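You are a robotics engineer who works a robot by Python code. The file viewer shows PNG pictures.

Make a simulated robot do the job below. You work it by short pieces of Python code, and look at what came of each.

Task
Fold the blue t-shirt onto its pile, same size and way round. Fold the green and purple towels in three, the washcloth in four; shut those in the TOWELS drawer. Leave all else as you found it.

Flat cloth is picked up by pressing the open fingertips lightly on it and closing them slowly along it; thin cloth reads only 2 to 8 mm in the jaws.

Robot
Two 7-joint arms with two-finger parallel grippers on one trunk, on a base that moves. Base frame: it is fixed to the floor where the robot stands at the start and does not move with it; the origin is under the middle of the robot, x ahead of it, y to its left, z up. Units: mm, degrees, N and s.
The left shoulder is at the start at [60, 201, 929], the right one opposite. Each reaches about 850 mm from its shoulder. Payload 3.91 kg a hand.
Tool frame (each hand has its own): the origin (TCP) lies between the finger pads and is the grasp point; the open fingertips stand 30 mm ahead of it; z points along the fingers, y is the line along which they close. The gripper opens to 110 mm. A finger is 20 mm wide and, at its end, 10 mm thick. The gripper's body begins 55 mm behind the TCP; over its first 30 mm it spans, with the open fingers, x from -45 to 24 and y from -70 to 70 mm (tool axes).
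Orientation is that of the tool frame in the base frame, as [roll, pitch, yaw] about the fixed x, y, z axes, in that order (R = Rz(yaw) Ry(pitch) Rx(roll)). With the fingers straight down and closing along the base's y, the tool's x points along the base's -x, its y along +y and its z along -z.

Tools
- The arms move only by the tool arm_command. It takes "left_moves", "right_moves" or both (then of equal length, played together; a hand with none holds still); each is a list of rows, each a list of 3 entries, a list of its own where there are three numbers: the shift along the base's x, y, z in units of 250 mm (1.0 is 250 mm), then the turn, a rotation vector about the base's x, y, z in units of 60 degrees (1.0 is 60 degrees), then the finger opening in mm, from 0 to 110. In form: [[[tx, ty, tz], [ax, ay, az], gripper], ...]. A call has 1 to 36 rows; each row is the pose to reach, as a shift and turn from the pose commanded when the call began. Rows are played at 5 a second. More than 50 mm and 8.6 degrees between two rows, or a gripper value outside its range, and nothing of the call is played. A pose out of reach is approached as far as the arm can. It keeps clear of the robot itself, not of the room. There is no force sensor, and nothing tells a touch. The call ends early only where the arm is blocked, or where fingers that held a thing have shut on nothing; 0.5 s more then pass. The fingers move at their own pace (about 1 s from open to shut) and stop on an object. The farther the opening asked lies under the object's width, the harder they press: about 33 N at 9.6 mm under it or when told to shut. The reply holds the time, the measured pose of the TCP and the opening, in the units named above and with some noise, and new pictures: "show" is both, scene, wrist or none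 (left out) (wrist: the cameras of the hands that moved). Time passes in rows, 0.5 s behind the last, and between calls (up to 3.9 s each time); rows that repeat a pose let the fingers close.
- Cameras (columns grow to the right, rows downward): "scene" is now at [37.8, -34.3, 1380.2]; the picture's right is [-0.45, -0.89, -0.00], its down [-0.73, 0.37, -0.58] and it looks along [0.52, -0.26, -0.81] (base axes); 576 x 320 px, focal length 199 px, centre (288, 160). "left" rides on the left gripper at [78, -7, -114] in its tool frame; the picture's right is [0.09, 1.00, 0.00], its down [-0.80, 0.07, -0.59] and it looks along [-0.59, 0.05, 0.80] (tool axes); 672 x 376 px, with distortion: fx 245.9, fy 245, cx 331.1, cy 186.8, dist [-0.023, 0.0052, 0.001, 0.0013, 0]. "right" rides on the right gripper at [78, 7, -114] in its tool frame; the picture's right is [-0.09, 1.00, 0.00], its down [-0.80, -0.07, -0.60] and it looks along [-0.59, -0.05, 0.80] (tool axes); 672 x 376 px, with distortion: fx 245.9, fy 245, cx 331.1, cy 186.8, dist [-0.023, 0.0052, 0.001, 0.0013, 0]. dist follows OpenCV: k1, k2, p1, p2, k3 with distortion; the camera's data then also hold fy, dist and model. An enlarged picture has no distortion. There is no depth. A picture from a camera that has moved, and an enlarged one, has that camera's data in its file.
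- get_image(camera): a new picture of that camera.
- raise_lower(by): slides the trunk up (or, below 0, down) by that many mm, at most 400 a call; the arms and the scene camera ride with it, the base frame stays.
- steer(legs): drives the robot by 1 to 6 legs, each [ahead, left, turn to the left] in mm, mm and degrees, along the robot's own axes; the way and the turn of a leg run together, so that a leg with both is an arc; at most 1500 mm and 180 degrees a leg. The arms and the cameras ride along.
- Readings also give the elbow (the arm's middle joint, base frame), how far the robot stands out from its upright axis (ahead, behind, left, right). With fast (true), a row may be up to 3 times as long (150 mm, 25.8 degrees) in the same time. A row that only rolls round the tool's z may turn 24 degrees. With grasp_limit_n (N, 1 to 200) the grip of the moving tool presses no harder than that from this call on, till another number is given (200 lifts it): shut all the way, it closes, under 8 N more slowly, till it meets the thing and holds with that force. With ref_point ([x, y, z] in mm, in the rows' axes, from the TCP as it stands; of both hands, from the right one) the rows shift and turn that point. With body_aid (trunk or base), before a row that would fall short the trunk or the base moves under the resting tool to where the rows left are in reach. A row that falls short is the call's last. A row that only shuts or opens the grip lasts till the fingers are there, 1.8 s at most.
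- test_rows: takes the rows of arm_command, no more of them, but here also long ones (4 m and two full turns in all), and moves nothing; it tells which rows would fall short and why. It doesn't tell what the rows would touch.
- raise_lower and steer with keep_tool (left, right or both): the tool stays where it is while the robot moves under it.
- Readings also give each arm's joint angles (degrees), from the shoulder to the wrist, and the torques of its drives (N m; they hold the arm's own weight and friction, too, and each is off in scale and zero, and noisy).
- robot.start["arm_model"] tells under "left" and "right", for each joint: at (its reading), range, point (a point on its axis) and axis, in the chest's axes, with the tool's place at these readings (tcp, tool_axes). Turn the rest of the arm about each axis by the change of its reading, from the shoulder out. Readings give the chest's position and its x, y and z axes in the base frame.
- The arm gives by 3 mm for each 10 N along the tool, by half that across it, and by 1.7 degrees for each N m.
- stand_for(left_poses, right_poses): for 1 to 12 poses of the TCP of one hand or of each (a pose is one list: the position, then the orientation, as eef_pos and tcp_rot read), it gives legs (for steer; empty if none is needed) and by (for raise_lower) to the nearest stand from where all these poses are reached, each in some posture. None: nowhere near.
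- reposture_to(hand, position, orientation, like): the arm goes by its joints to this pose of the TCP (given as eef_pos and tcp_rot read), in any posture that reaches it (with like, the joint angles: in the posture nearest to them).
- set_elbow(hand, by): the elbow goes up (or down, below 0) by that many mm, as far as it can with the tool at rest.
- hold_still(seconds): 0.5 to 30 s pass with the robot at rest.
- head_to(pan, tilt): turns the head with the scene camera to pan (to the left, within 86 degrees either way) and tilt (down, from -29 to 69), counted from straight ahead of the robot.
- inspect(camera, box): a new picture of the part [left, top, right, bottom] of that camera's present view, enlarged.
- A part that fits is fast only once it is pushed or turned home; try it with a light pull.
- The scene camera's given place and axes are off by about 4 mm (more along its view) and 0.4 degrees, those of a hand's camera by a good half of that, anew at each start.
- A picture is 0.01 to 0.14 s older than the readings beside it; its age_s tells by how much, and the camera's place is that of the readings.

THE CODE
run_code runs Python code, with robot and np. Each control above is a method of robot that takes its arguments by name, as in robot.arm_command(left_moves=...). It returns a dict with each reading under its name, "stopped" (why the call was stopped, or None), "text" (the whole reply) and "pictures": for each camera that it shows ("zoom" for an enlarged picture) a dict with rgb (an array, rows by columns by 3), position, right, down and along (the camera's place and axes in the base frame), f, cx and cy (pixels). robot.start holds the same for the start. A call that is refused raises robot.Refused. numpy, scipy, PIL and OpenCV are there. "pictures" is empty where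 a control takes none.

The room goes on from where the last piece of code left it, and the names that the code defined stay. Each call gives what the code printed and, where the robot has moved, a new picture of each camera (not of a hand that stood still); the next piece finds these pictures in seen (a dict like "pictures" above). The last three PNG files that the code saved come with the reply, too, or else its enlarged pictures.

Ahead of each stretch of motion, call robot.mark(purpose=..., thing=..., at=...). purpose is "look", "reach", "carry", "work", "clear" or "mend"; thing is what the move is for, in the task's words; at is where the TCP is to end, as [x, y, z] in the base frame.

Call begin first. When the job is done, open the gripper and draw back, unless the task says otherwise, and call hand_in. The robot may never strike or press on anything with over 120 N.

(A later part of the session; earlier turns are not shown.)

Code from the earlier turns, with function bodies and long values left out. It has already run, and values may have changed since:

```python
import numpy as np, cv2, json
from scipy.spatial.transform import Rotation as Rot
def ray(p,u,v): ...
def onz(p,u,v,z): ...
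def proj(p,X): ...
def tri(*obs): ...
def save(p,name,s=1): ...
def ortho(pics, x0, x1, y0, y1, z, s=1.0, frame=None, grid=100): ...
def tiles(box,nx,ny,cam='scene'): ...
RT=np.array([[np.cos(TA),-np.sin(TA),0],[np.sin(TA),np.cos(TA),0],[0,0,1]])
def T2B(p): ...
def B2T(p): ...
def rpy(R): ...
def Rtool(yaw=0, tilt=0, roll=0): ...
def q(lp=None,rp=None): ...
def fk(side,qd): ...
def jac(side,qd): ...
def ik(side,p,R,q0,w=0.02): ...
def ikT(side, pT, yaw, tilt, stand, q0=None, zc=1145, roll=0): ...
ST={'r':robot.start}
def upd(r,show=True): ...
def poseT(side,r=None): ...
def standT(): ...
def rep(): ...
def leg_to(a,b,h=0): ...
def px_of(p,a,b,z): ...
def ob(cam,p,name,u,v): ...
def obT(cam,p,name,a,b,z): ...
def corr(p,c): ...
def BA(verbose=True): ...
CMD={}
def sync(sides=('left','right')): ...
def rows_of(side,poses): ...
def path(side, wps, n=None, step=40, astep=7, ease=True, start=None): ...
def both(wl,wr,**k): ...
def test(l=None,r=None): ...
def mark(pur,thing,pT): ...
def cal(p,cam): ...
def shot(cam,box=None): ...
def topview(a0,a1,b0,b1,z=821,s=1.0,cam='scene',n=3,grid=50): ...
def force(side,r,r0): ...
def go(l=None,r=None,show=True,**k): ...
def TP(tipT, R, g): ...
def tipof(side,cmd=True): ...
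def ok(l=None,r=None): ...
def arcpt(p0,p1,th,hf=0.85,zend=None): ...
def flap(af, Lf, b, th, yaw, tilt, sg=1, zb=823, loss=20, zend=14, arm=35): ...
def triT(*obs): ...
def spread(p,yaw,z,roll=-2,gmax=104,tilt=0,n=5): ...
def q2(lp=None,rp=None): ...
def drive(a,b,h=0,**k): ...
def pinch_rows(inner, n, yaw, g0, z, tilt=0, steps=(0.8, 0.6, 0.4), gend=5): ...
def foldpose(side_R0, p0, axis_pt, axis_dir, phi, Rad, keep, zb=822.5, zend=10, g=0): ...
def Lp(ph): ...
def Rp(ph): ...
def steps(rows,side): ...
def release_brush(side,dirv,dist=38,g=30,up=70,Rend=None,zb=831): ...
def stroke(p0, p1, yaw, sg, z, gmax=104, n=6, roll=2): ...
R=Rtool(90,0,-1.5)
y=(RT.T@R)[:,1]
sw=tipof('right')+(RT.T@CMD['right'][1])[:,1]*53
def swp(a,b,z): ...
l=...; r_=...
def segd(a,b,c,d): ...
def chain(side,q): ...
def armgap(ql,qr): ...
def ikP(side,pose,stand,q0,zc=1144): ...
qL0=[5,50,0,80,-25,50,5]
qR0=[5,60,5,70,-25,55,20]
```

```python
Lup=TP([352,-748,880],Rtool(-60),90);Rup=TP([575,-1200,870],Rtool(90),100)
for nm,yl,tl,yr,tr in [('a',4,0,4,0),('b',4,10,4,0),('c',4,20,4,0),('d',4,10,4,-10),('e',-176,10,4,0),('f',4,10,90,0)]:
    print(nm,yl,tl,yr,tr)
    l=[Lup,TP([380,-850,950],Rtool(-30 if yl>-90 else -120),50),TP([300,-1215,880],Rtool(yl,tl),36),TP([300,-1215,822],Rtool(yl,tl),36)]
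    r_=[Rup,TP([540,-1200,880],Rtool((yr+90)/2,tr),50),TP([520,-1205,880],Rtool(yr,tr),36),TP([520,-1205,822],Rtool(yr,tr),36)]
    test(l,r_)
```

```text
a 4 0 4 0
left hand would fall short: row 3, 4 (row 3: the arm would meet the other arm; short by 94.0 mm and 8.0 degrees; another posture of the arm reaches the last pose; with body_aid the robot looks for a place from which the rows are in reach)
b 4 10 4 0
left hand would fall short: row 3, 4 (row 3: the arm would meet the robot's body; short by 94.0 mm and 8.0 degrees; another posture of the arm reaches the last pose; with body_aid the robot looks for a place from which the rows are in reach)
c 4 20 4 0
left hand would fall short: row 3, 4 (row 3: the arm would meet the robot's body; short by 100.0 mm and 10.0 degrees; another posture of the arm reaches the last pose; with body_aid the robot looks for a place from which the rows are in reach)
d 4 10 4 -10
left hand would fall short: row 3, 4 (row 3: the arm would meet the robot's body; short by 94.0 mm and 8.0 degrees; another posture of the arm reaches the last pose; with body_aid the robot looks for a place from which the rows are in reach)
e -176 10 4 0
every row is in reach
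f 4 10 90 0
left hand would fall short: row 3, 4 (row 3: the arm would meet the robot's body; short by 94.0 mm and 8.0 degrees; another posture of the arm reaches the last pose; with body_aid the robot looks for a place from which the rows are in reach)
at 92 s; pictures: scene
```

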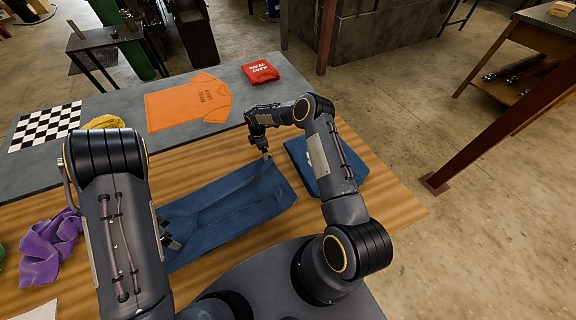

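```python
l,r_=both([TP([352,-748,865],Rtool(-60),90),TP([350,-810,935],Rtool(-45),40)],
          [TP([580,-1200,852],Rtool(90,0,-1),106),TP([560,-1198,885],Rtool(90,0,2),70),TP([522,-1195,882],Rtool(90,0,8),10)],step=35)
if ok(l,r_):
    mark('mend','blue t-shirt',r_[-1][0]);go(l,r_+[r_[-1]])
    save(topview(150,650,-1350,-450,s=1.4),'a.png')
    save(topview(400,600,-1290,-1090,z=828,s=3.5,cam='right',grid=20),'b.png')
    save(shot('right',[250,30,500,180]),'c.png',2)
```

```text
every row is in reach
t 94.1 stopped None stand [  -49.5 -1019.      0. ] chest z 1144.4 travel [-588.0, 2.0]
  left [ 349.8 -810.1  965.1] z [ 0.  0. -1.] y [0.71 0.7  0.  ] grip 40.0 q [-51.0, 58.3, -71.9, 117.3, -128.6, -45.7, 88.8] tq [-4.21, -11.4, -3.36, -2.8, -0.15, -0.15, -0.07]
  right [  526.1 -1195.    911.5] z [-0.14 -0.   -0.99] y [-0.99  0.    0.14] grip 10.4 q [6.5, 63.4, 16.3, 66.2, -37.6, 66.7, -66.2] tq [-6.31, -16.85, 3.8, -4.07, 0.06, 0.14, 0.01]
  err [-0.2 -0.1  0.1] [-0.1  0.  -0.2]
at 94 s; pictures: scene, right, left, a.png, b.png, c.png
```

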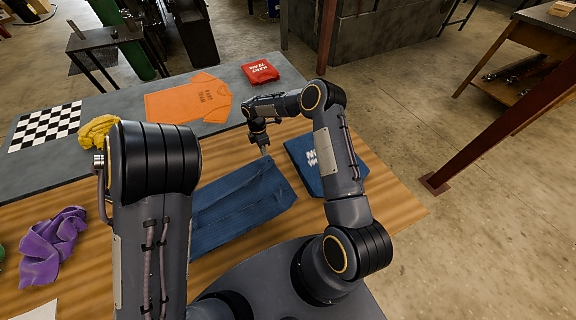

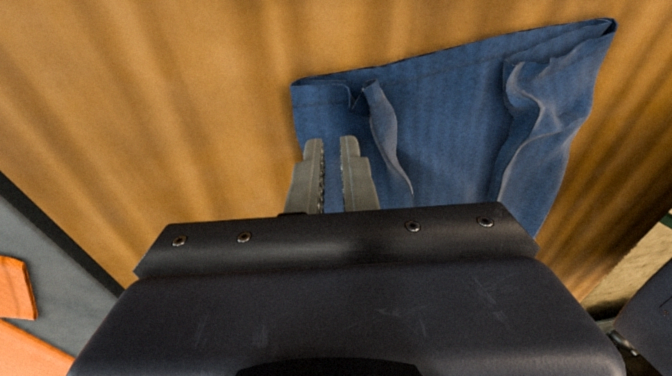

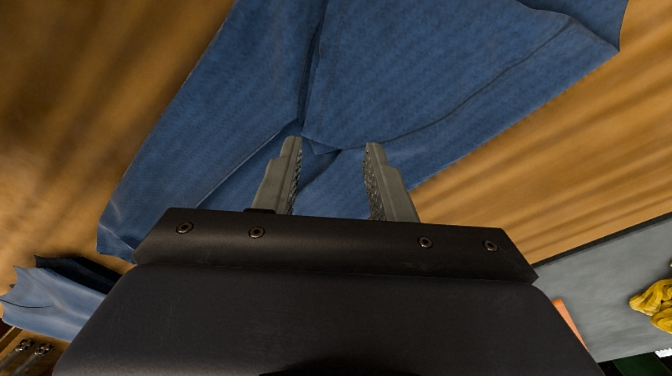

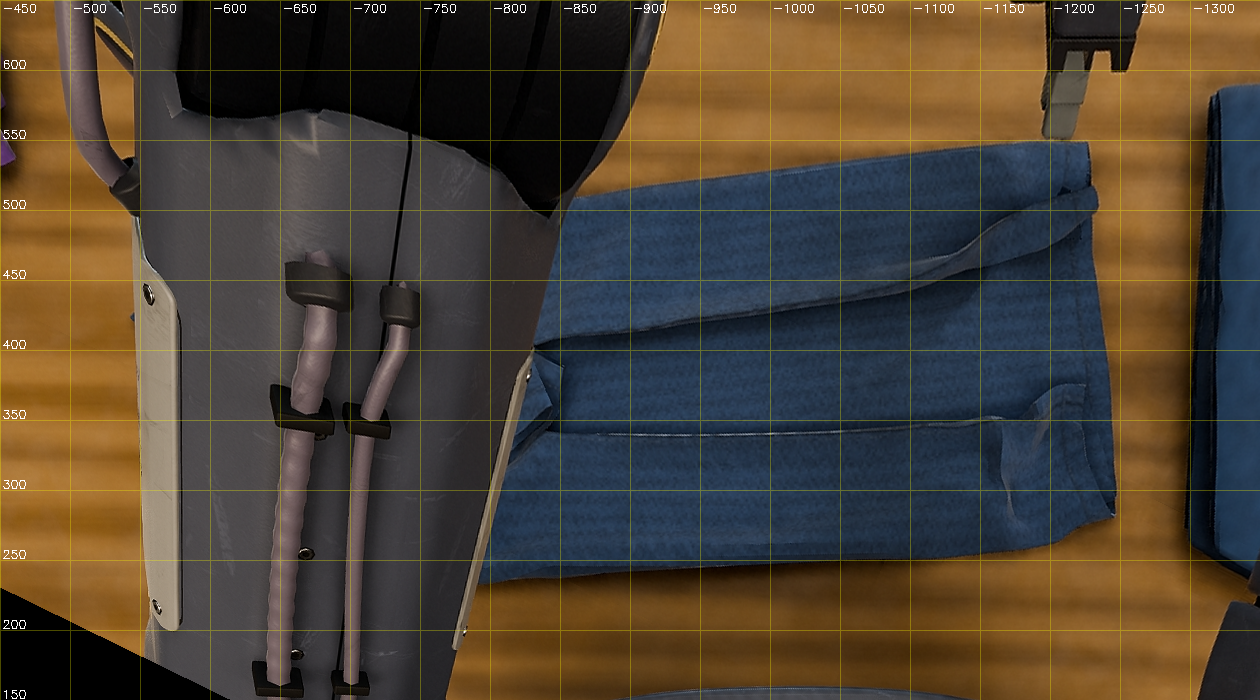

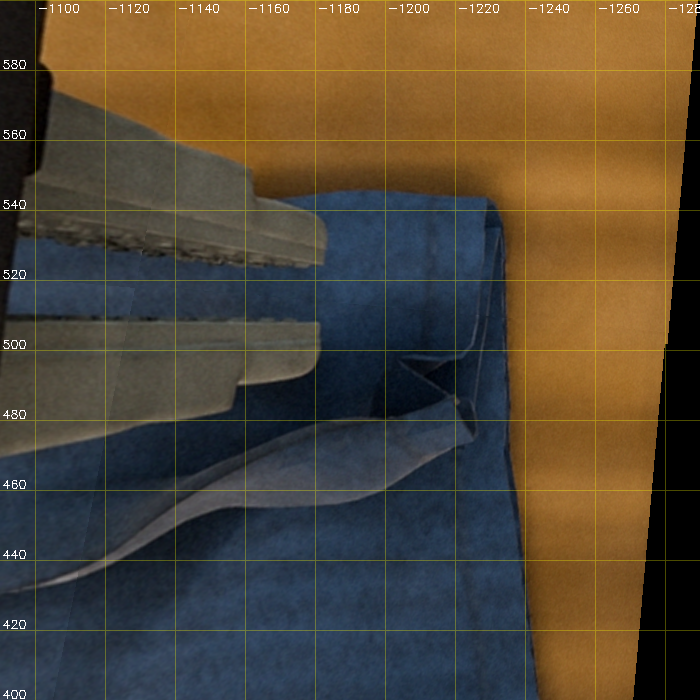

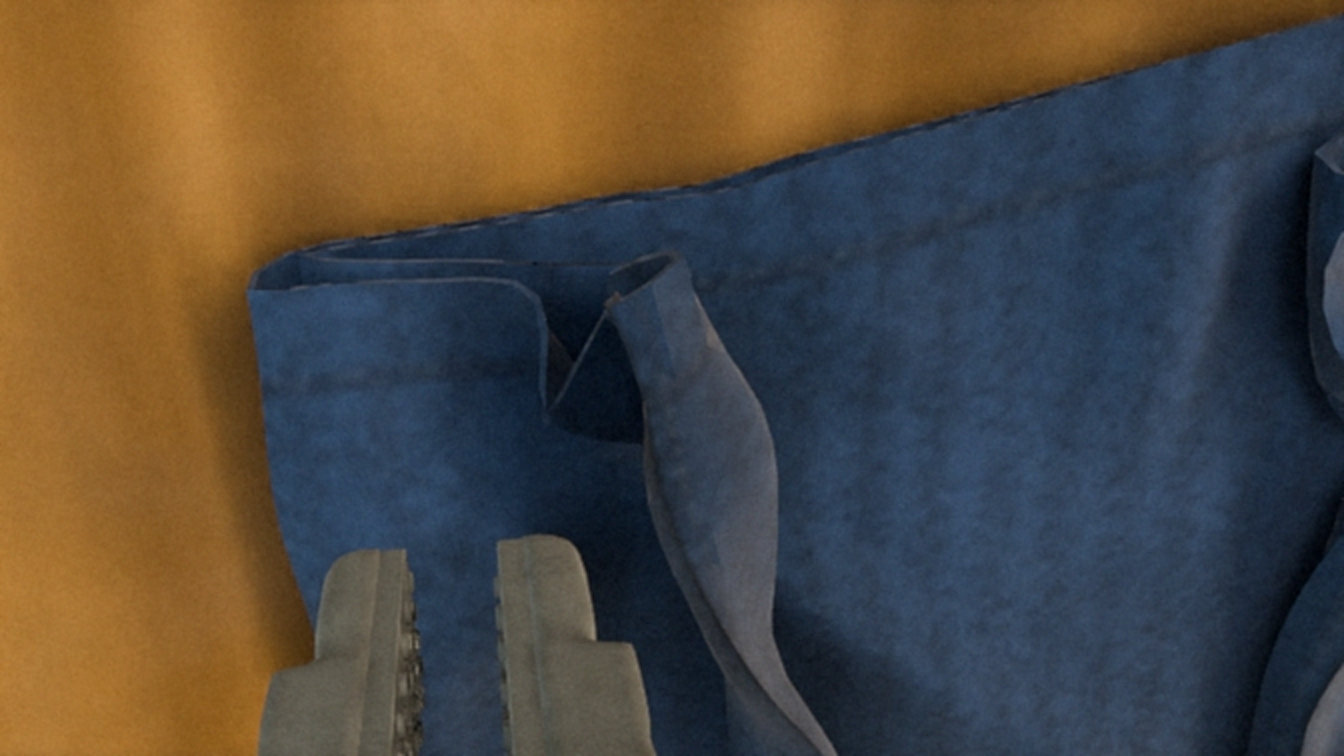

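```python
rep()
def stroke2(p,yaw,sg,z,gs,lift=2.5,maxroll=8,tilt=0):
    # the holding finger's face stays at p (side sg of tool y), the other finger opens away `lift` mm higher
    out=[]
    for g in gs:
        rl=min(maxroll,np.degrees(np.arcsin(min(1,lift/max(g,1)))))
        R=Rtool(yaw,tilt,-rl*sg);y=(RT.T@R)[:,1]*sg
        out.append(TP(np.array([p[0],p[1],z])-y*g/2,R,g))
    return out
pp=[521,-1204]
s0=stroke2(pp,90,-1,850,[12])+stroke2(pp,90,-1,832,[12])+stroke2(pp,90,-1,822.6,[12,12])
s1=stroke2(pp,90,-1,822.6,[24,38,54,70,86,100,100])
print(steps(s0+s1,'right'))
if ok(None,s0+s1):
    mark('mend','blue t-shirt',s1[-1][0]);go(None,s0+s1[:2])
    save(shot('right',[230,40,500,200]),'b.png',2)
```

```text
t 94.1 stopped None stand [  -49.5 -1019.      0. ] chest z 1144.4 travel [-588.0, 2.0]
  left [ 349.8 -810.1  965.1] z [ 0.  0. -1.] y [0.71 0.7  0.  ] grip 40.0 q [-51.0, 58.3, -71.9, 117.3, -128.6, -45.7, 88.8] tq [-4.21, -11.4, -3.36, -2.8, -0.15, -0.15, -0.07]
  right [  526.1 -1195.    911.5] z [-0.14 -0.   -0.99] y [-0.99  0.    0.14] grip 10.4 q [6.5, 63.4, 16.3, 66.2, -37.6, 66.7, -66.2] tq [-6.31, -16.85, 3.8, -4.07, 0.06, 0.14, 0.01]
(np.float64(33.2), np.float64(2.2))
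every row is in reach
t 95.9 stopped None stand [  -49.4 -1018.9     0. ] chest z 1144.1 travel [-588.0, 2.0]
  left [ 350.  -810.   964.9] z [ 0.  0. -1.] y [0.71 0.7  0.  ] grip 40.0 q [-50.9, 58.3, -71.9, 117.2, -128.7, -45.7, 88.8] tq [-4.63, -11.67, -3.46, -2.09, -0.12, -0.11, -0.08]
  right [  505.3 -1203.7   855.4] z [-0.06  0.   -1.  ] y [-1.    0.    0.06] grip 38.2 q [9.5, 64.3, 14.3, 75.9, -43.5, 52.1, -61.1] tq [-5.27, -13.96, 2.75, -2.12, 0.11, 0.28, 0.04]
  err [-0.   0.  -0.1] [1.3 0.3 1.6]
at 96 s; pictures: scene, right, b.png
```

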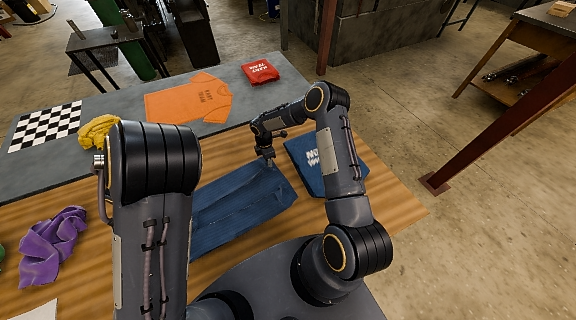

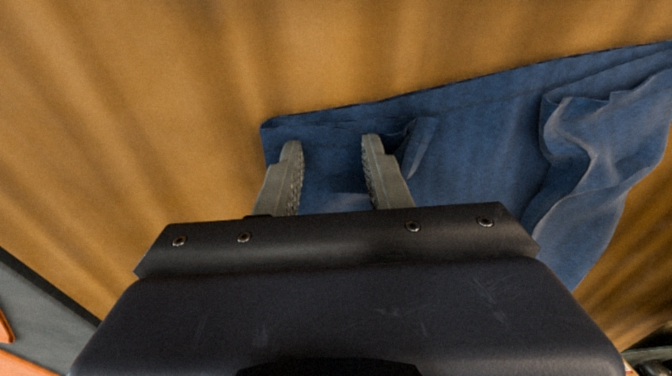

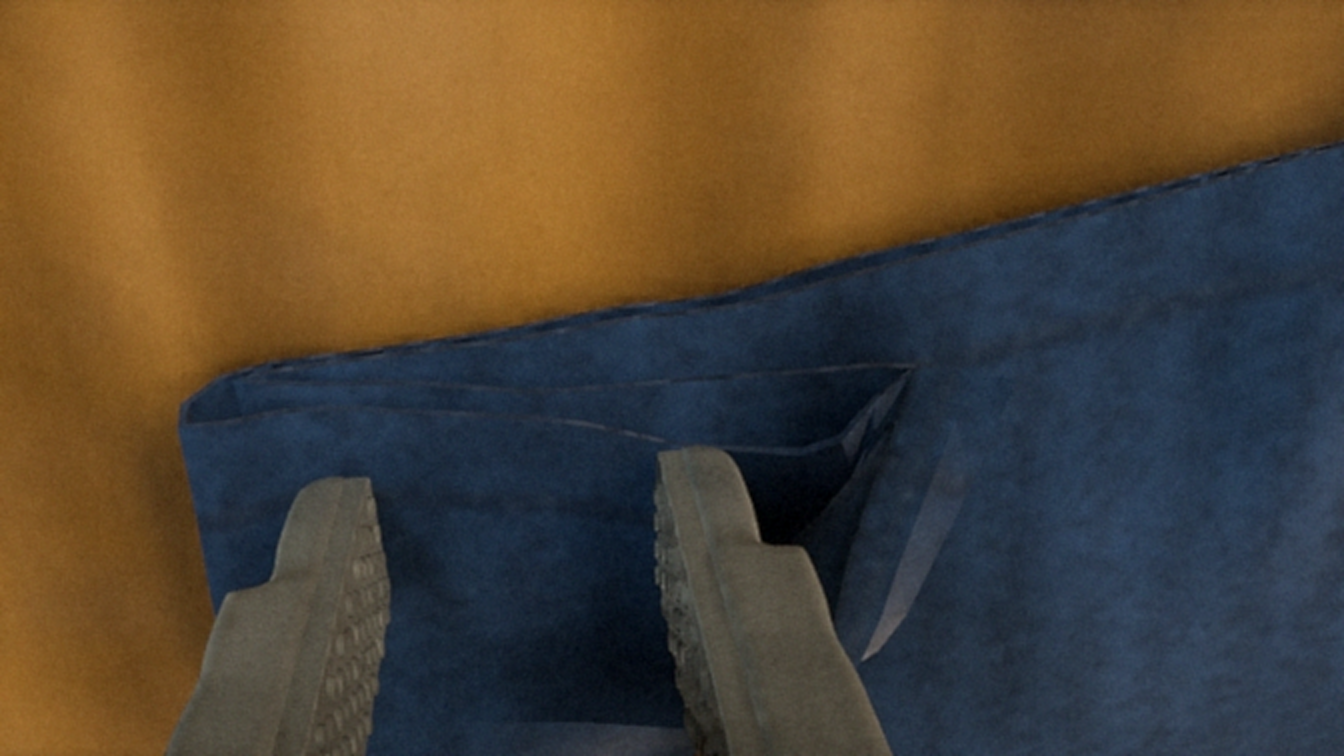

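```python
rep()
go(None,s1[2:])
save(shot('right',[200,40,560,230]),'b.png',2)
r_=path('right',[TP([474,-1204,855],Rtool(88),96),TP([515,-1208,885],Rtool(4),36)],step=35,astep=8)
if ok(None,r_):
    mark('reach','blue t-shirt',r_[-1][0]);go(None,r_)
    save(topview(400,600,-1290,-1090,z=826,s=3.5,cam='right',grid=20),'c.png')
```

```text
t 95.9 stopped None stand [  -49.4 -1018.9     0. ] chest z 1144.1 travel [-588.0, 2.0]
  left [ 350.  -810.   964.9] z [ 0.  0. -1.] y [0.71 0.7  0.  ] grip 40.0 q [-50.9, 58.3, -71.9, 117.2, -128.7, -45.7, 88.8] tq [-4.63, -11.67, -3.46, -2.09, -0.12, -0.11, -0.08]
  right [  505.3 -1203.7   855.4] z [-0.06  0.   -1.  ] y [-1.    0.    0.06] grip 38.2 q [9.5, 64.3, 14.3, 75.9, -43.5, 52.1, -61.1] tq [-5.27, -13.96, 2.75, -2.12, 0.11, 0.28, 0.04]
t 101.6 stopped None stand [  -49.5 -1019.      0. ] chest z 1144.1 travel [-588.0, 2.0]
  left [ 349.6 -810.   965.1] z [ 0.  0. -1.] y [0.71 0.7  0.  ] grip 40.0 q [-50.9, 58.3, -71.9, 117.2, -128.7, -45.7, 88.8] tq [-4.1, -10.77, -2.89, -1.97, -0.1, -0.09, -0.1]
  right [  471.7 -1203.8   855. ] z [-0.02  0.   -1.  ] y [-1.    0.    0.02] grip 100.2 q [9.1, 59.9, 11.9, 86.9, -46.4, 44.1, -55.6] tq [-4.22, -13.74, 2.62, -2.6, -0.1, 0.0, 0.03]
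  err [-0.4  0.   0.1] [-0.1  0.2  1.2]
every row is in reach
t 104.9 stopped None stand [  -49.4 -1018.9     0. ] chest z 1144.1 travel [-588.0, 2.0]
  left [ 350.  -810.1  965. ] z [ 0.  0. -1.] y [0.71 0.7  0.  ] grip 40.0 q [-51.0, 58.3, -71.9, 117.3, -128.7, -45.7, 88.8] tq [-4.14, -11.0, -3.41, -2.47, -0.13, -0.16, -0.1]
  right [  514.8 -1207.6   914.6] z [ 0. -0. -1.] y [-0.06  1.   -0.  ] grip 36.4 q [-3.3, 55.9, -3.7, 78.4, -23.1, 48.4, 13.3] tq [-5.13, -15.95, 2.1, -4.93, 0.04, 0.0, -0.04]
  err [ 0.  -0.1  0. ] [-0.2  0.4 -0.4]
at 105 s; pictures: scene, right, b.png, c.png
```

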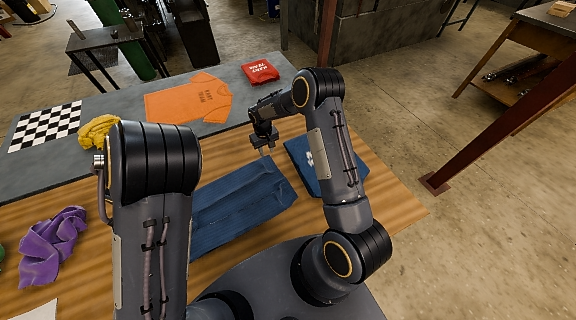

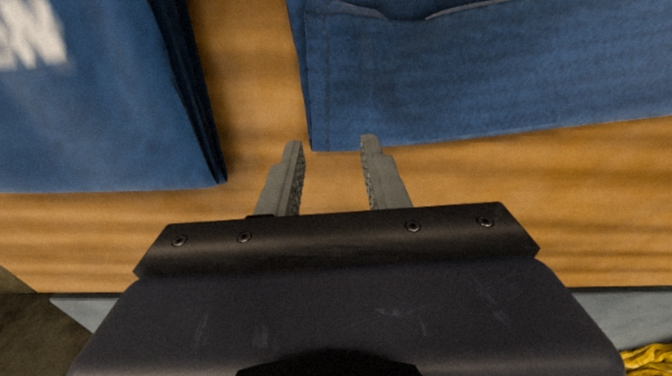

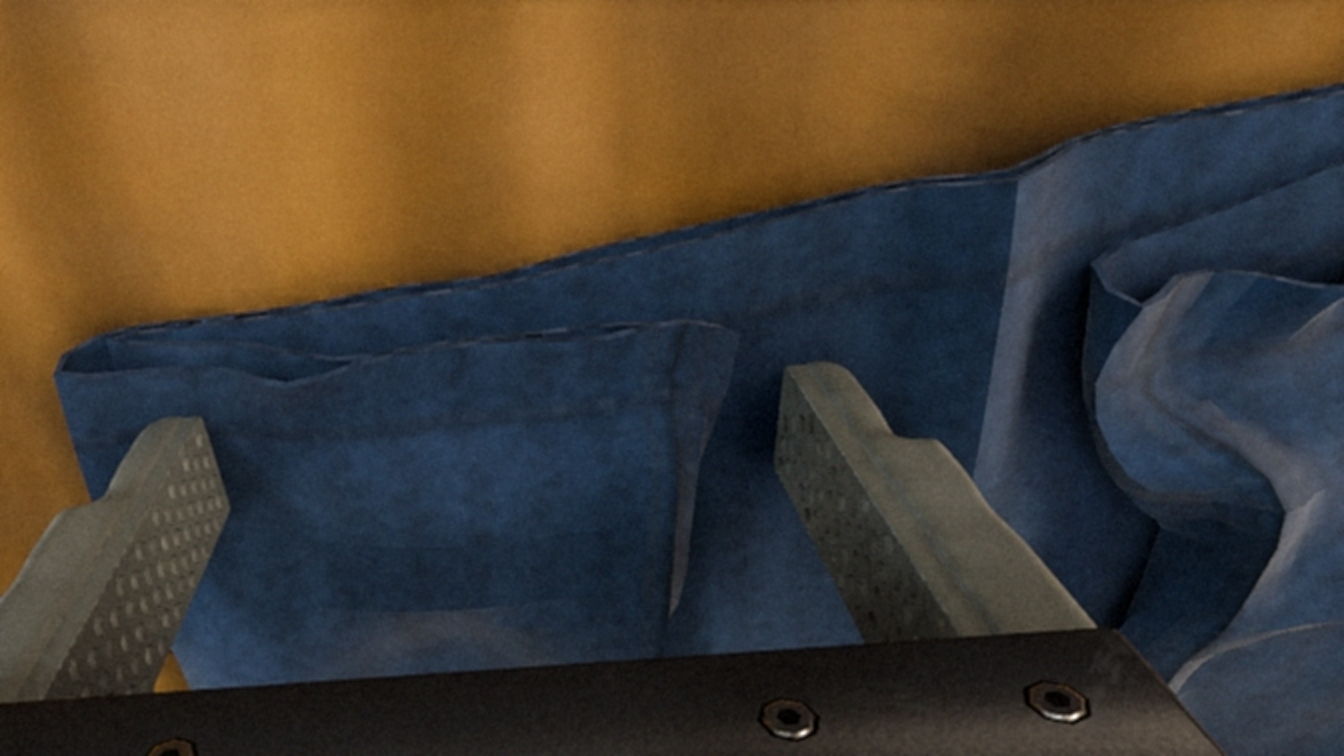

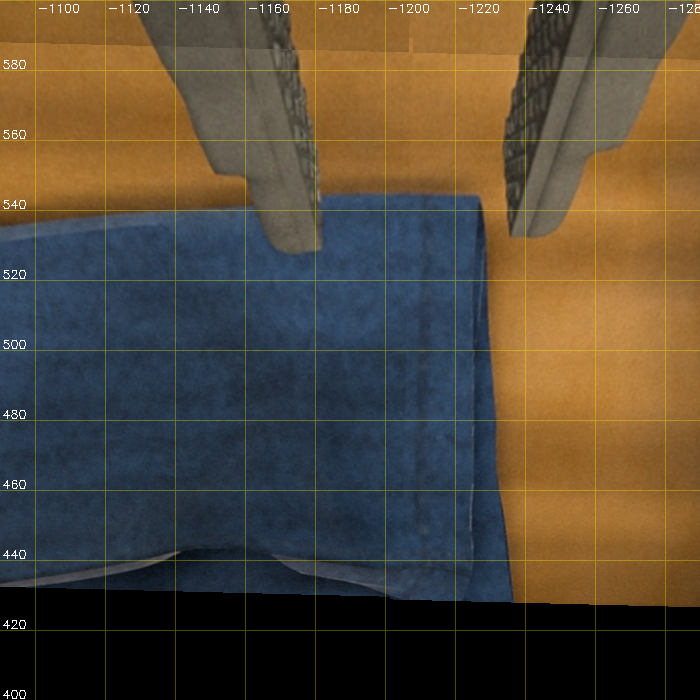

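```python
def repost(side,pose,like=None):
    kw=dict(hand=side,position=T2B(pose[0]).tolist(),orientation=rpy(pose[1]))
    if like is not None: kw['like']=[float(x) for x in like]
    res=robot.reposture_to(**kw);ST['r']=res
    odd=[ln for ln in res['text'].split('\n') if ln.split(':')[0] not in robot.start and 'joints allow' not in ln]
    if odd: print('NOTE',odd)
    sync([side]);rep();return res
tgt=TP([303,-1205,890],Rtool(4,8),40)
ql,e=ikP('left',tgt,standT(),[-50,70,-5,85,-12,35,60]);print(ql.round(),e,armgap(ql,ST['r']['right_joint angles']))
mark('reach','blue t-shirt',tgt[0])
try: repost('left',tgt,ql)
except robot.Refused as ex: print('refused',ex)
```

```text
[-61.  68. -11.  87. -13.  38.  70.] 0.0030474117539035102 127.56009166472977
t 108.8 stopped None stand [  -49.5 -1019.      0. ] chest z 1143.8 travel [-588.0, 2.0]
  left [  298.9 -1205.4   920.1] z [ 0.14  0.01 -0.99] y [-0.07  1.   -0.  ] grip 40.0 q [-62.0, 67.3, -11.4, 89.2, -12.6, 37.1, 69.8] tq [-3.06, -17.13, 0.26, -3.42, -0.21, -0.22, -0.11]
  right [  515.  -1208.7   914.7] z [ 0. -0. -1.] y [-0.07  1.   -0.  ] grip 36.4 q [-3.2, 55.8, -3.7, 78.4, -23.1, 48.5, 13.2] tq [-5.81, -15.47, 2.34, -4.58, 0.03, 0.02, 0.01]
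at 109 s; pictures: scene, left
```

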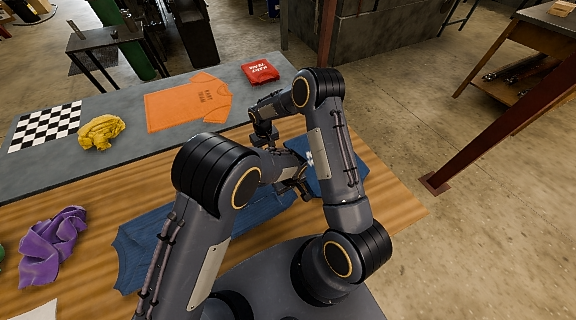

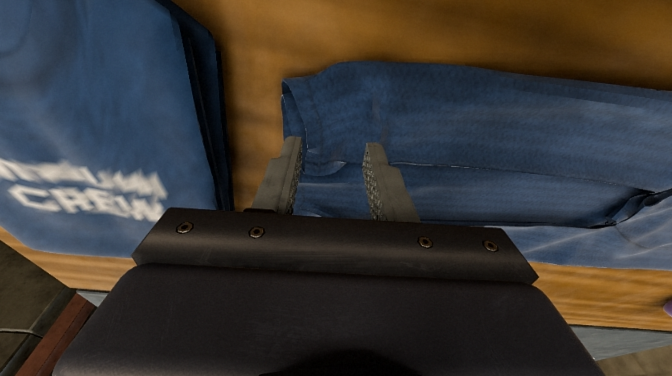

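```python
save(topview(150,650,-1350,-450,s=1.4),'a.png')
save(topview(230,430,-1290,-1090,z=828,s=3.5,cam='left',grid=20),'b.png')
```

```text
at 109 s; pictures: a.png, b.png
```

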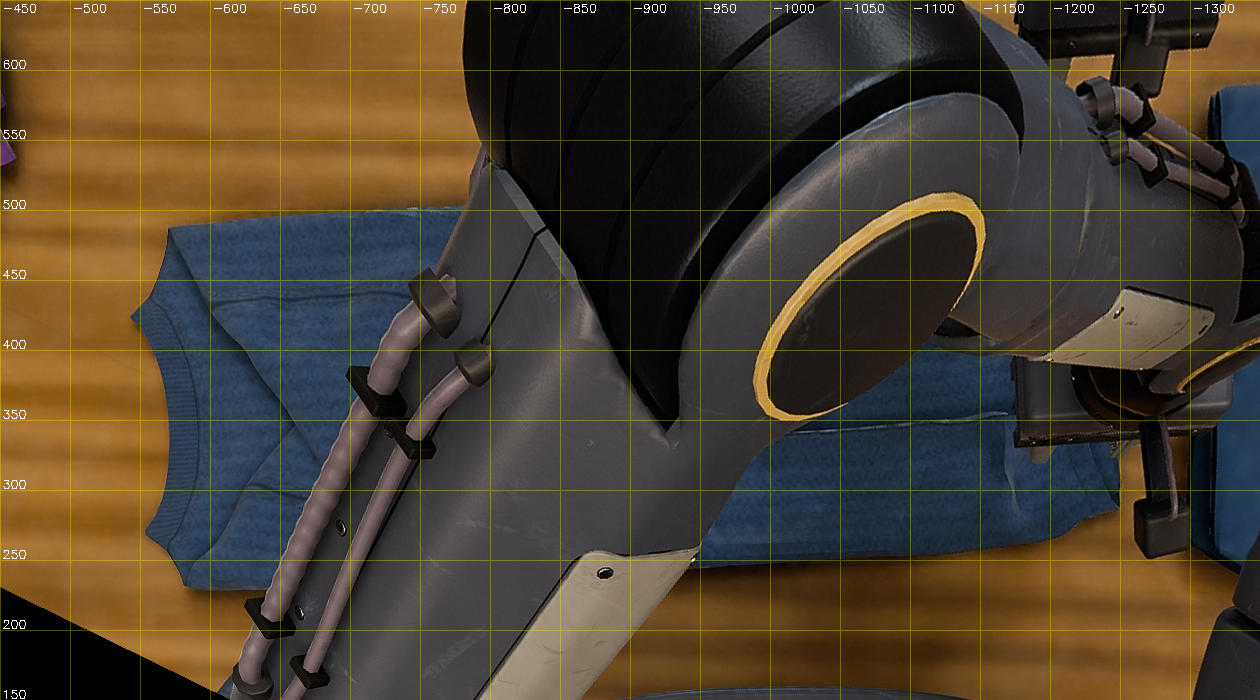

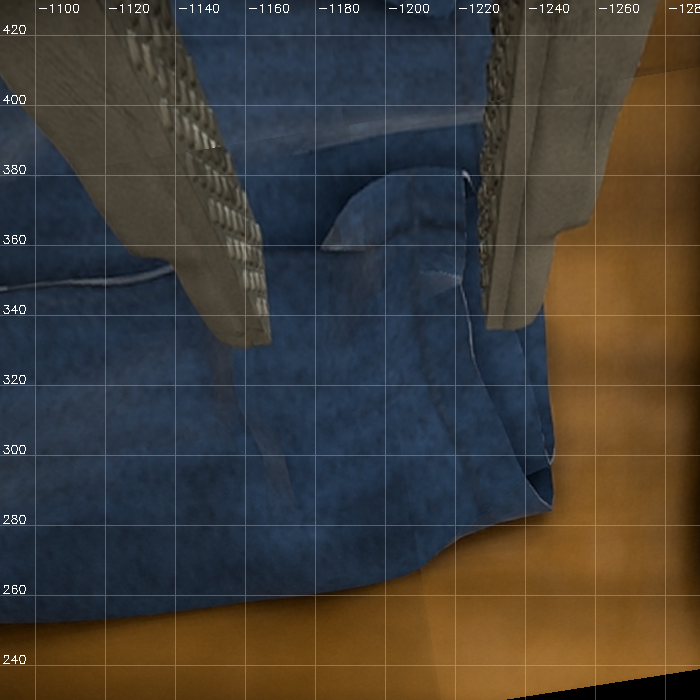

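```python
uS=np.array([0.075,-0.997])
inL=np.array([306,-1190.]);inR=np.array([517,-1183.])
dL,cL=pinch_rows(inL,uS,4.3,37,822.2,tilt=6,gend=8);dR,cR=pinch_rows(inR,uS,4.3,37,821.8,gend=8)
l,r_=both([dL[0]],[dR[0]],step=25);l+=dL[1:];r_+=dR[1:]
if ok(l+cL,r_+cR):
    r0=ST['r'];mark('reach','blue t-shirt',l[-1][0]);res=go(l,r_)
    print(force('left',res,r0),force('right',res,r0))
    save(np.concatenate([shot('left',[230,60,430,212])['rgb'],shot('right',[230,60,430,212])['rgb']],1),'a.png')
```

```text
every row is in reach
t 110.2 stopped None stand [  -49.5 -1019.      0. ] chest z 1144.5 travel [-588.0, 2.0]
  left [  304.6 -1208.8   854.7] z [ 0.1   0.01 -0.99] y [-0.07  1.    0.  ] grip 37.1 q [-58.5, 76.8, -10.5, 84.4, -12.0, 33.0, 68.6] tq [-2.57, -14.89, 0.83, -2.89, 0.05, -0.35, 0.0]
  right [  518.4 -1202.1   854.7] z [ 0. -0. -1.] y [-0.07  1.   -0.  ] grip 36.4 q [-1.1, 63.9, -3.2, 75.2, -25.6, 43.7, 14.6] tq [-5.3, -12.78, 2.25, -3.55, 0.15, -0.24, -0.03]
  err [ 0.4 -0.1  2.7] [ 0.  -0.6  2.9]
[ 0.1 -1.2 -5.3] [ 0.5  0.9 -5.6]
at 110 s; pictures: scene, right, left, a.png
```

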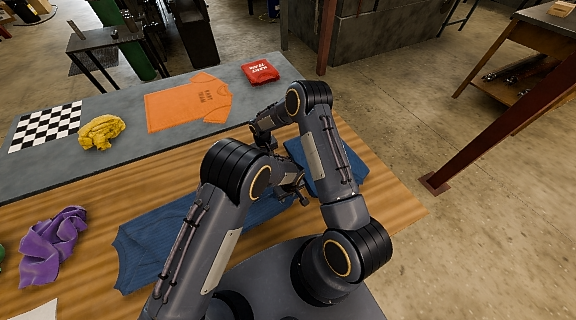

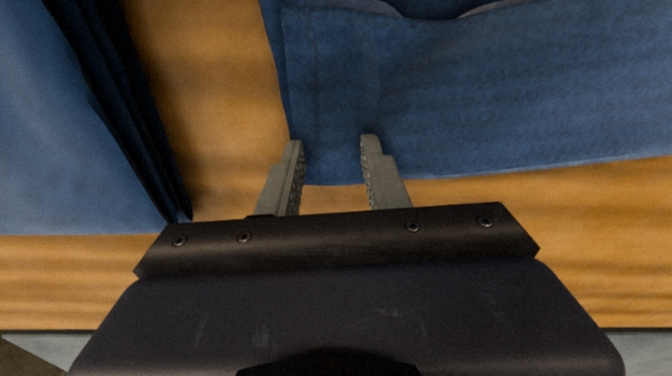

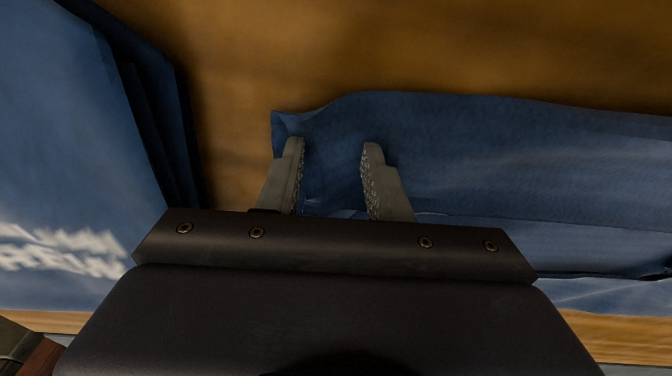

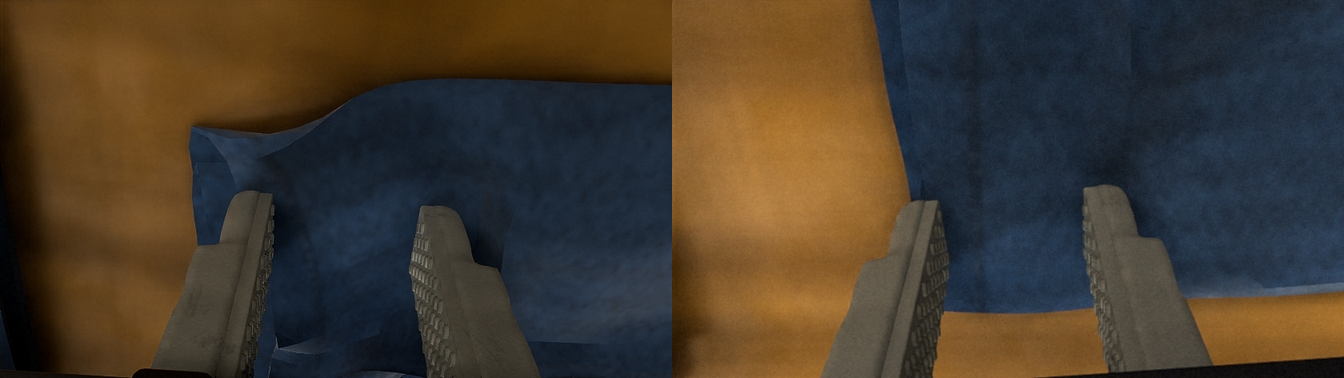

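```python
mark('work','blue t-shirt',cL[-1][0]);res=go(cL,cR)
save(np.concatenate([shot('left',[230,60,430,212])['rgb'],shot('right',[230,60,430,212])['rgb']],1),'a.png')
pF=np.array([384,-904.])
def halfarc(p0,phi,loss=27,zend=16):
    d=(np.array(p0[:2])-pF)@uS;foot=np.array(p0[:2])-d*uS
    f=np.interp(phi,[0,20,45,70,90,110,135,160,180],[1,.94,.895,.93,.965,.94,.895,.89,(d-loss)/d]);t=np.radians(phi)
    return np.array([*(foot+uS*d*f*np.cos(t)),824+d*f*np.sin(t)+zend*(phi/180)**2])
h0L=tipof('left');h0R=tipof('right');print(h0L,h0R,[halfarc(h0L,p).round() for p in (45,90,180)],[halfarc(h0R,p).round() for p in (45,90,180)])
```

```text
t 112.0 stopped None stand [  -49.5 -1018.9     0. ] chest z 1144.1 travel [-588.0, 2.0]
  left [  303.5 -1194.9   854.6] z [ 0.1   0.01 -0.99] y [-0.07  1.   -0.  ] grip 2.2 q [-57.8, 75.4, -10.8, 87.6, -12.2, 30.8, 68.0] tq [-2.42, -15.03, 0.15, -2.19, -0.24, -0.13, -0.11]
  right [  517.8 -1187.9   854.2] z [-0.  0. -1.] y [-0.07  1.    0.  ] grip 2.5 q [-2.6, 64.4, -3.2, 75.2, -25.3, 43.6, 16.0] tq [-4.92, -12.9, 2.09, -2.66, 0.16, -0.13, -0.01]
  err [ 0.3 -0.6  2.6] [ 0.5 -0.9  2.4]
[  306.3   -1193.988   822.2  ] [  517.3   -1186.988   821.8  ] [array([  298., -1090.,  1004.]), array([ 285., -912., 1101.]), array([ 266., -656.,  840.])] [array([  509., -1080.,  1010.]), array([ 495., -896., 1110.]), array([ 476., -631.,  840.])]
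at 112 s; pictures: scene, right, left, a.png
```

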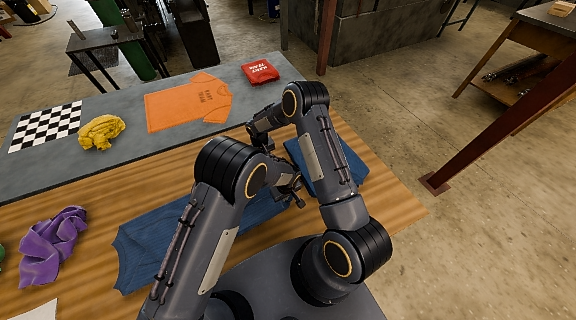

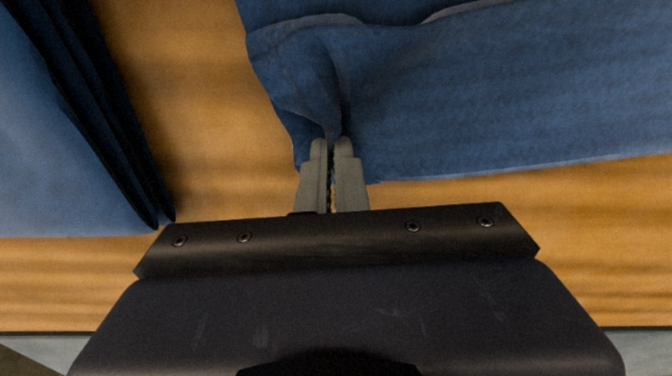

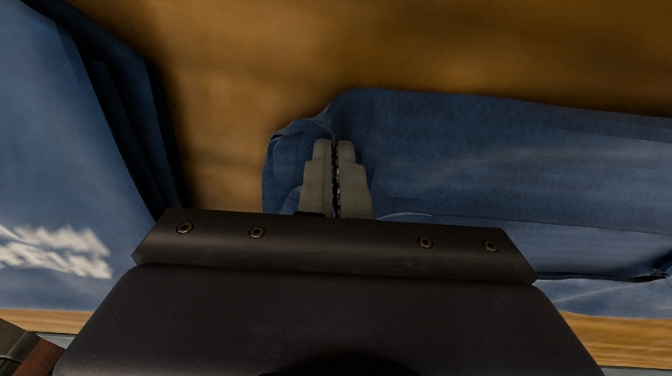

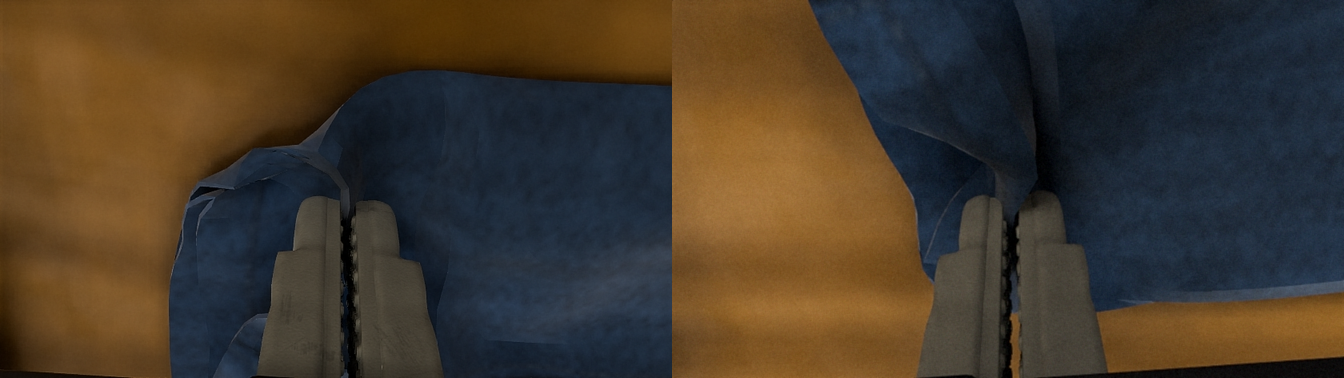

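```python
def edge_pose(inner,yaw,sg,z,g,dh,tilt=0,maxroll=7,gcmd=None):
    # inner finger (side sg of tool y) has its face at `inner`, height z; the outer finger stands dh lower
    rl=min(maxroll,np.degrees(np.arcsin(min(1,dh/max(g,1)))))
    R=Rtool(yaw,tilt,rl*sg);y=(RT.T@R)[:,1]*sg
    return TP(np.array([inner[0],inner[1],z])-y*g/2,R,g if gcmd is None else gcmd)
oL=[edge_pose(inL,4.3,1,822.6,g,dh,tilt=6) for g,dh in ((18,0),(34,0),(50,0),(66,0),(66,2))]+[edge_pose(inL,4.3,1,821.6,66,4.2,tilt=6)]
oR=[edge_pose(inR,4.3,1,822.2,g,dh) for g,dh in ((16,0),(29,0),(42,0),(54,0),(54,2))]+[edge_pose(inR,4.3,1,821.2,54,4.2)]
if ok(oL,oR):
    mark('mend','blue t-shirt',oL[-1][0]);res=go(oL,oR)
    print(force('left',res,r0),force('right',res,r0))
    save(np.concatenate([shot('left',[210,60,450,212])['rgb'],shot('right',[210,60,450,212])['rgb']],1),'a.png')
```

```text
every row is in reach
t 118.7 stopped None stand [  -49.5 -1018.9     0. ] chest z 1144.2 travel [-588.0, 2.0]
  left [  305.7 -1224.4   853. ] z [ 0.1   0.07 -0.99] y [-0.08  0.99  0.06] grip 65.2 q [-60.0, 80.0, -10.8, 77.7, -11.2, 40.1, 69.5] tq [-3.26, -14.81, 0.32, -3.21, -0.07, -0.67, -0.06]
  right [  519.4 -1211.6   852.7] z [-0.01  0.08 -1.  ] y [-0.07  0.99  0.08] grip 54.0 q [3.7, 63.3, 0.2, 74.6, -23.2, 43.7, 9.5] tq [-4.18, -12.74, 0.58, -3.0, -0.25, -0.08, 0.05]
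  err [-0.   0.5  3.7] [0.2 0.6 3.7]
[ 0.7 -2.  -5.7] [-0.8 -1.6 -6. ]
at 119 s; pictures: scene, right, left, a.png
```

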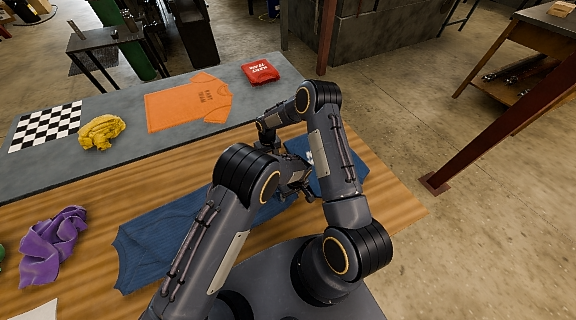

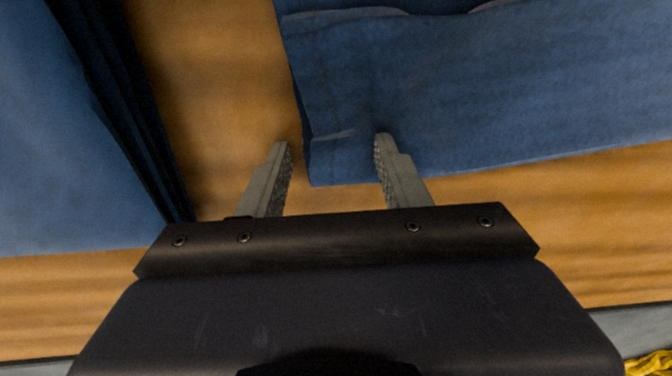

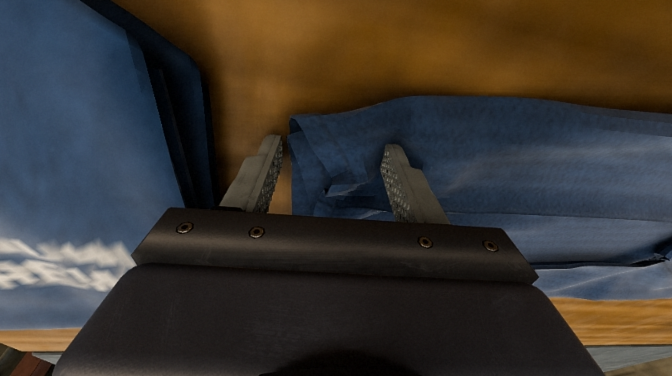

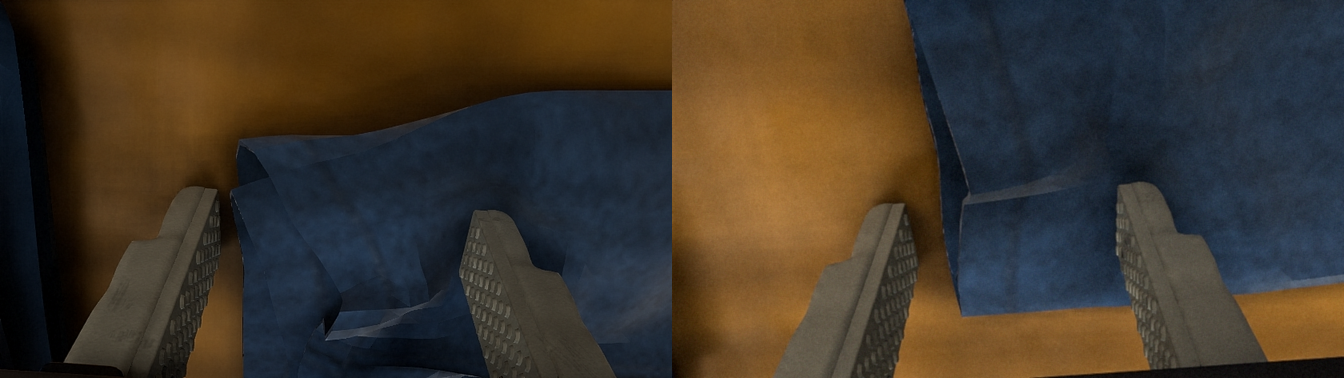

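```python
kL=[edge_pose(inL,4.3,1,821.4,g,4.2,tilt=6) for g in (58,50,42,34)];kR=[edge_pose(inR,4.3,1,821.0,g,4.2) for g in (48,42,36,30)]
mark('work','blue t-shirt',kL[-1][0]);res=go(kL,kR)
save(np.concatenate([shot('left',[210,60,450,212])['rgb'],shot('right',[210,60,450,212])['rgb']],1),'a.png')
```

```text
NOTE ['stopped in row 4 (right hand): the held thing left the tool; the commanded pose is now the measured one']
STOPPED stopped in row 4 (right hand): the held thing left the tool; the commanded pose is now the measured one
t 120.4 stopped stopped in row 4 (right hand): the held thing left the tool; the commanded pose is now the measured one stand [  -49.4 -1018.5     0. ] chest z 1143.8 travel [-588.0, 2.0]
  left [  305.6 -1214.6   853.7] z [ 0.1   0.11 -0.99] y [-0.09  0.99  0.1 ] grip 32.8 q [-60.5, 79.8, -11.6, 78.3, -11.4, 41.7, 69.9] tq [-3.25, -17.96, -0.29, -3.58, -0.28, 0.09, 0.01]
  right [  520.  -1205.2   853.1] z [-0.01  0.11 -0.99] y [-0.07  0.99  0.11] grip 28.3 q [4.4, 63.2, 1.4, 74.8, -22.2, 43.6, 8.6] tq [-5.33, -15.97, 2.87, -3.42, 0.16, -0.09, -0.03]
Traceback (most recent call last):
  File "code72", line 3, in <module>
    mark('work','blue t-shirt',kL[-1][0]);res=go(kL,kR)
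                                              ~~^^^^^^^
  File "code20", line 16, in go
    print('STOPPED',res['stopped']);sync();ST['bad']=True;rep();raise RuntimeError('move ended early')
                                                                ^^^^^^^^^^^^^^^^^^^^^^^^^^^^^^^^^^^^^^
RuntimeError: move ended early
at 120 s; pictures: scene, right, left
```

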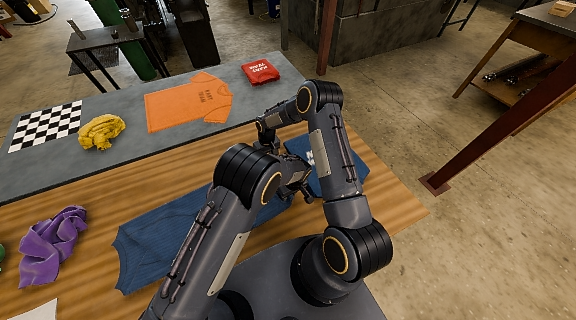

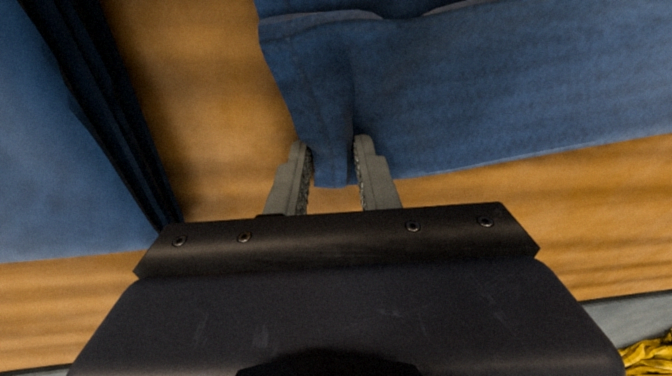

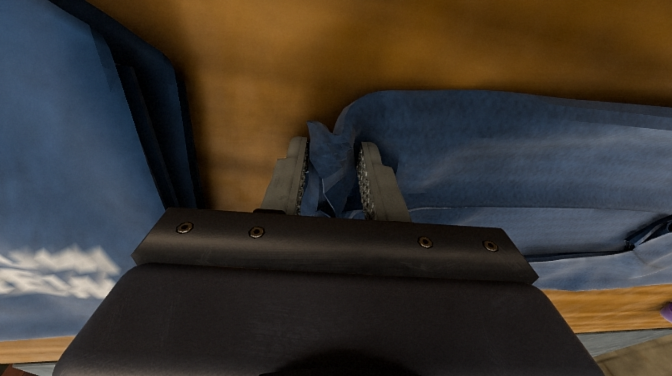

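```python
def innerface(side,sg):
    p,R=poseT(side);Rt=RT.T@R;return p+30*Rt[:,2]+sg*Rt[:,1]*ST['r'][side+'_grip_width']/2
iL=innerface('left',1);iR=innerface('right',1);print(iL,iR)
kL=[edge_pose(iL,4.3,1,822.2,g,3,tilt=6,maxroll=5.5,gcmd=gc) for g,gc in ((33,33),(22,22),(10,0),(10,0))]
kR=[edge_pose(iR,4.3,1,821.8,g,3,maxroll=5.5,gcmd=gc) for g,gc in ((28,28),(20,20),(10,0),(10,0))]
res=go(kL,kR)
save(np.concatenate([shot('left',[210,60,450,212])['rgb'],shot('right',[210,60,450,212])['rgb']],1),'a.png')
```

```text
[  307.06027496 -1195.17936902   825.63178438] [  518.80123354 -1187.8440605    824.83395489]
t 121.5 stopped None stand [  -49.5 -1019.      0. ] chest z 1144.1 travel [-588.0, 2.0]
  left [  303.9 -1205.2   853.5] z [ 0.1   0.11 -0.99] y [-0.08  0.99  0.1 ] grip 6.4 q [-60.4, 78.8, -12.0, 81.0, -11.6, 39.8, 69.7] tq [-3.33, -16.1, 0.45, -1.97, -0.03, -0.09, 0.0]
  right [  519.  -1197.6   853.2] z [-0.01  0.1  -1.  ] y [-0.07  0.99  0.1 ] grip 6.4 q [2.8, 63.7, 0.6, 74.8, -22.4, 43.5, 10.3] tq [-5.21, -12.79, 1.79, -3.19, -0.02, -0.12, 0.05]
  err [-0.7 -1.9  2.1] [-0.4 -1.9  2. ]
at 122 s; pictures: scene, right, left, a.png
```

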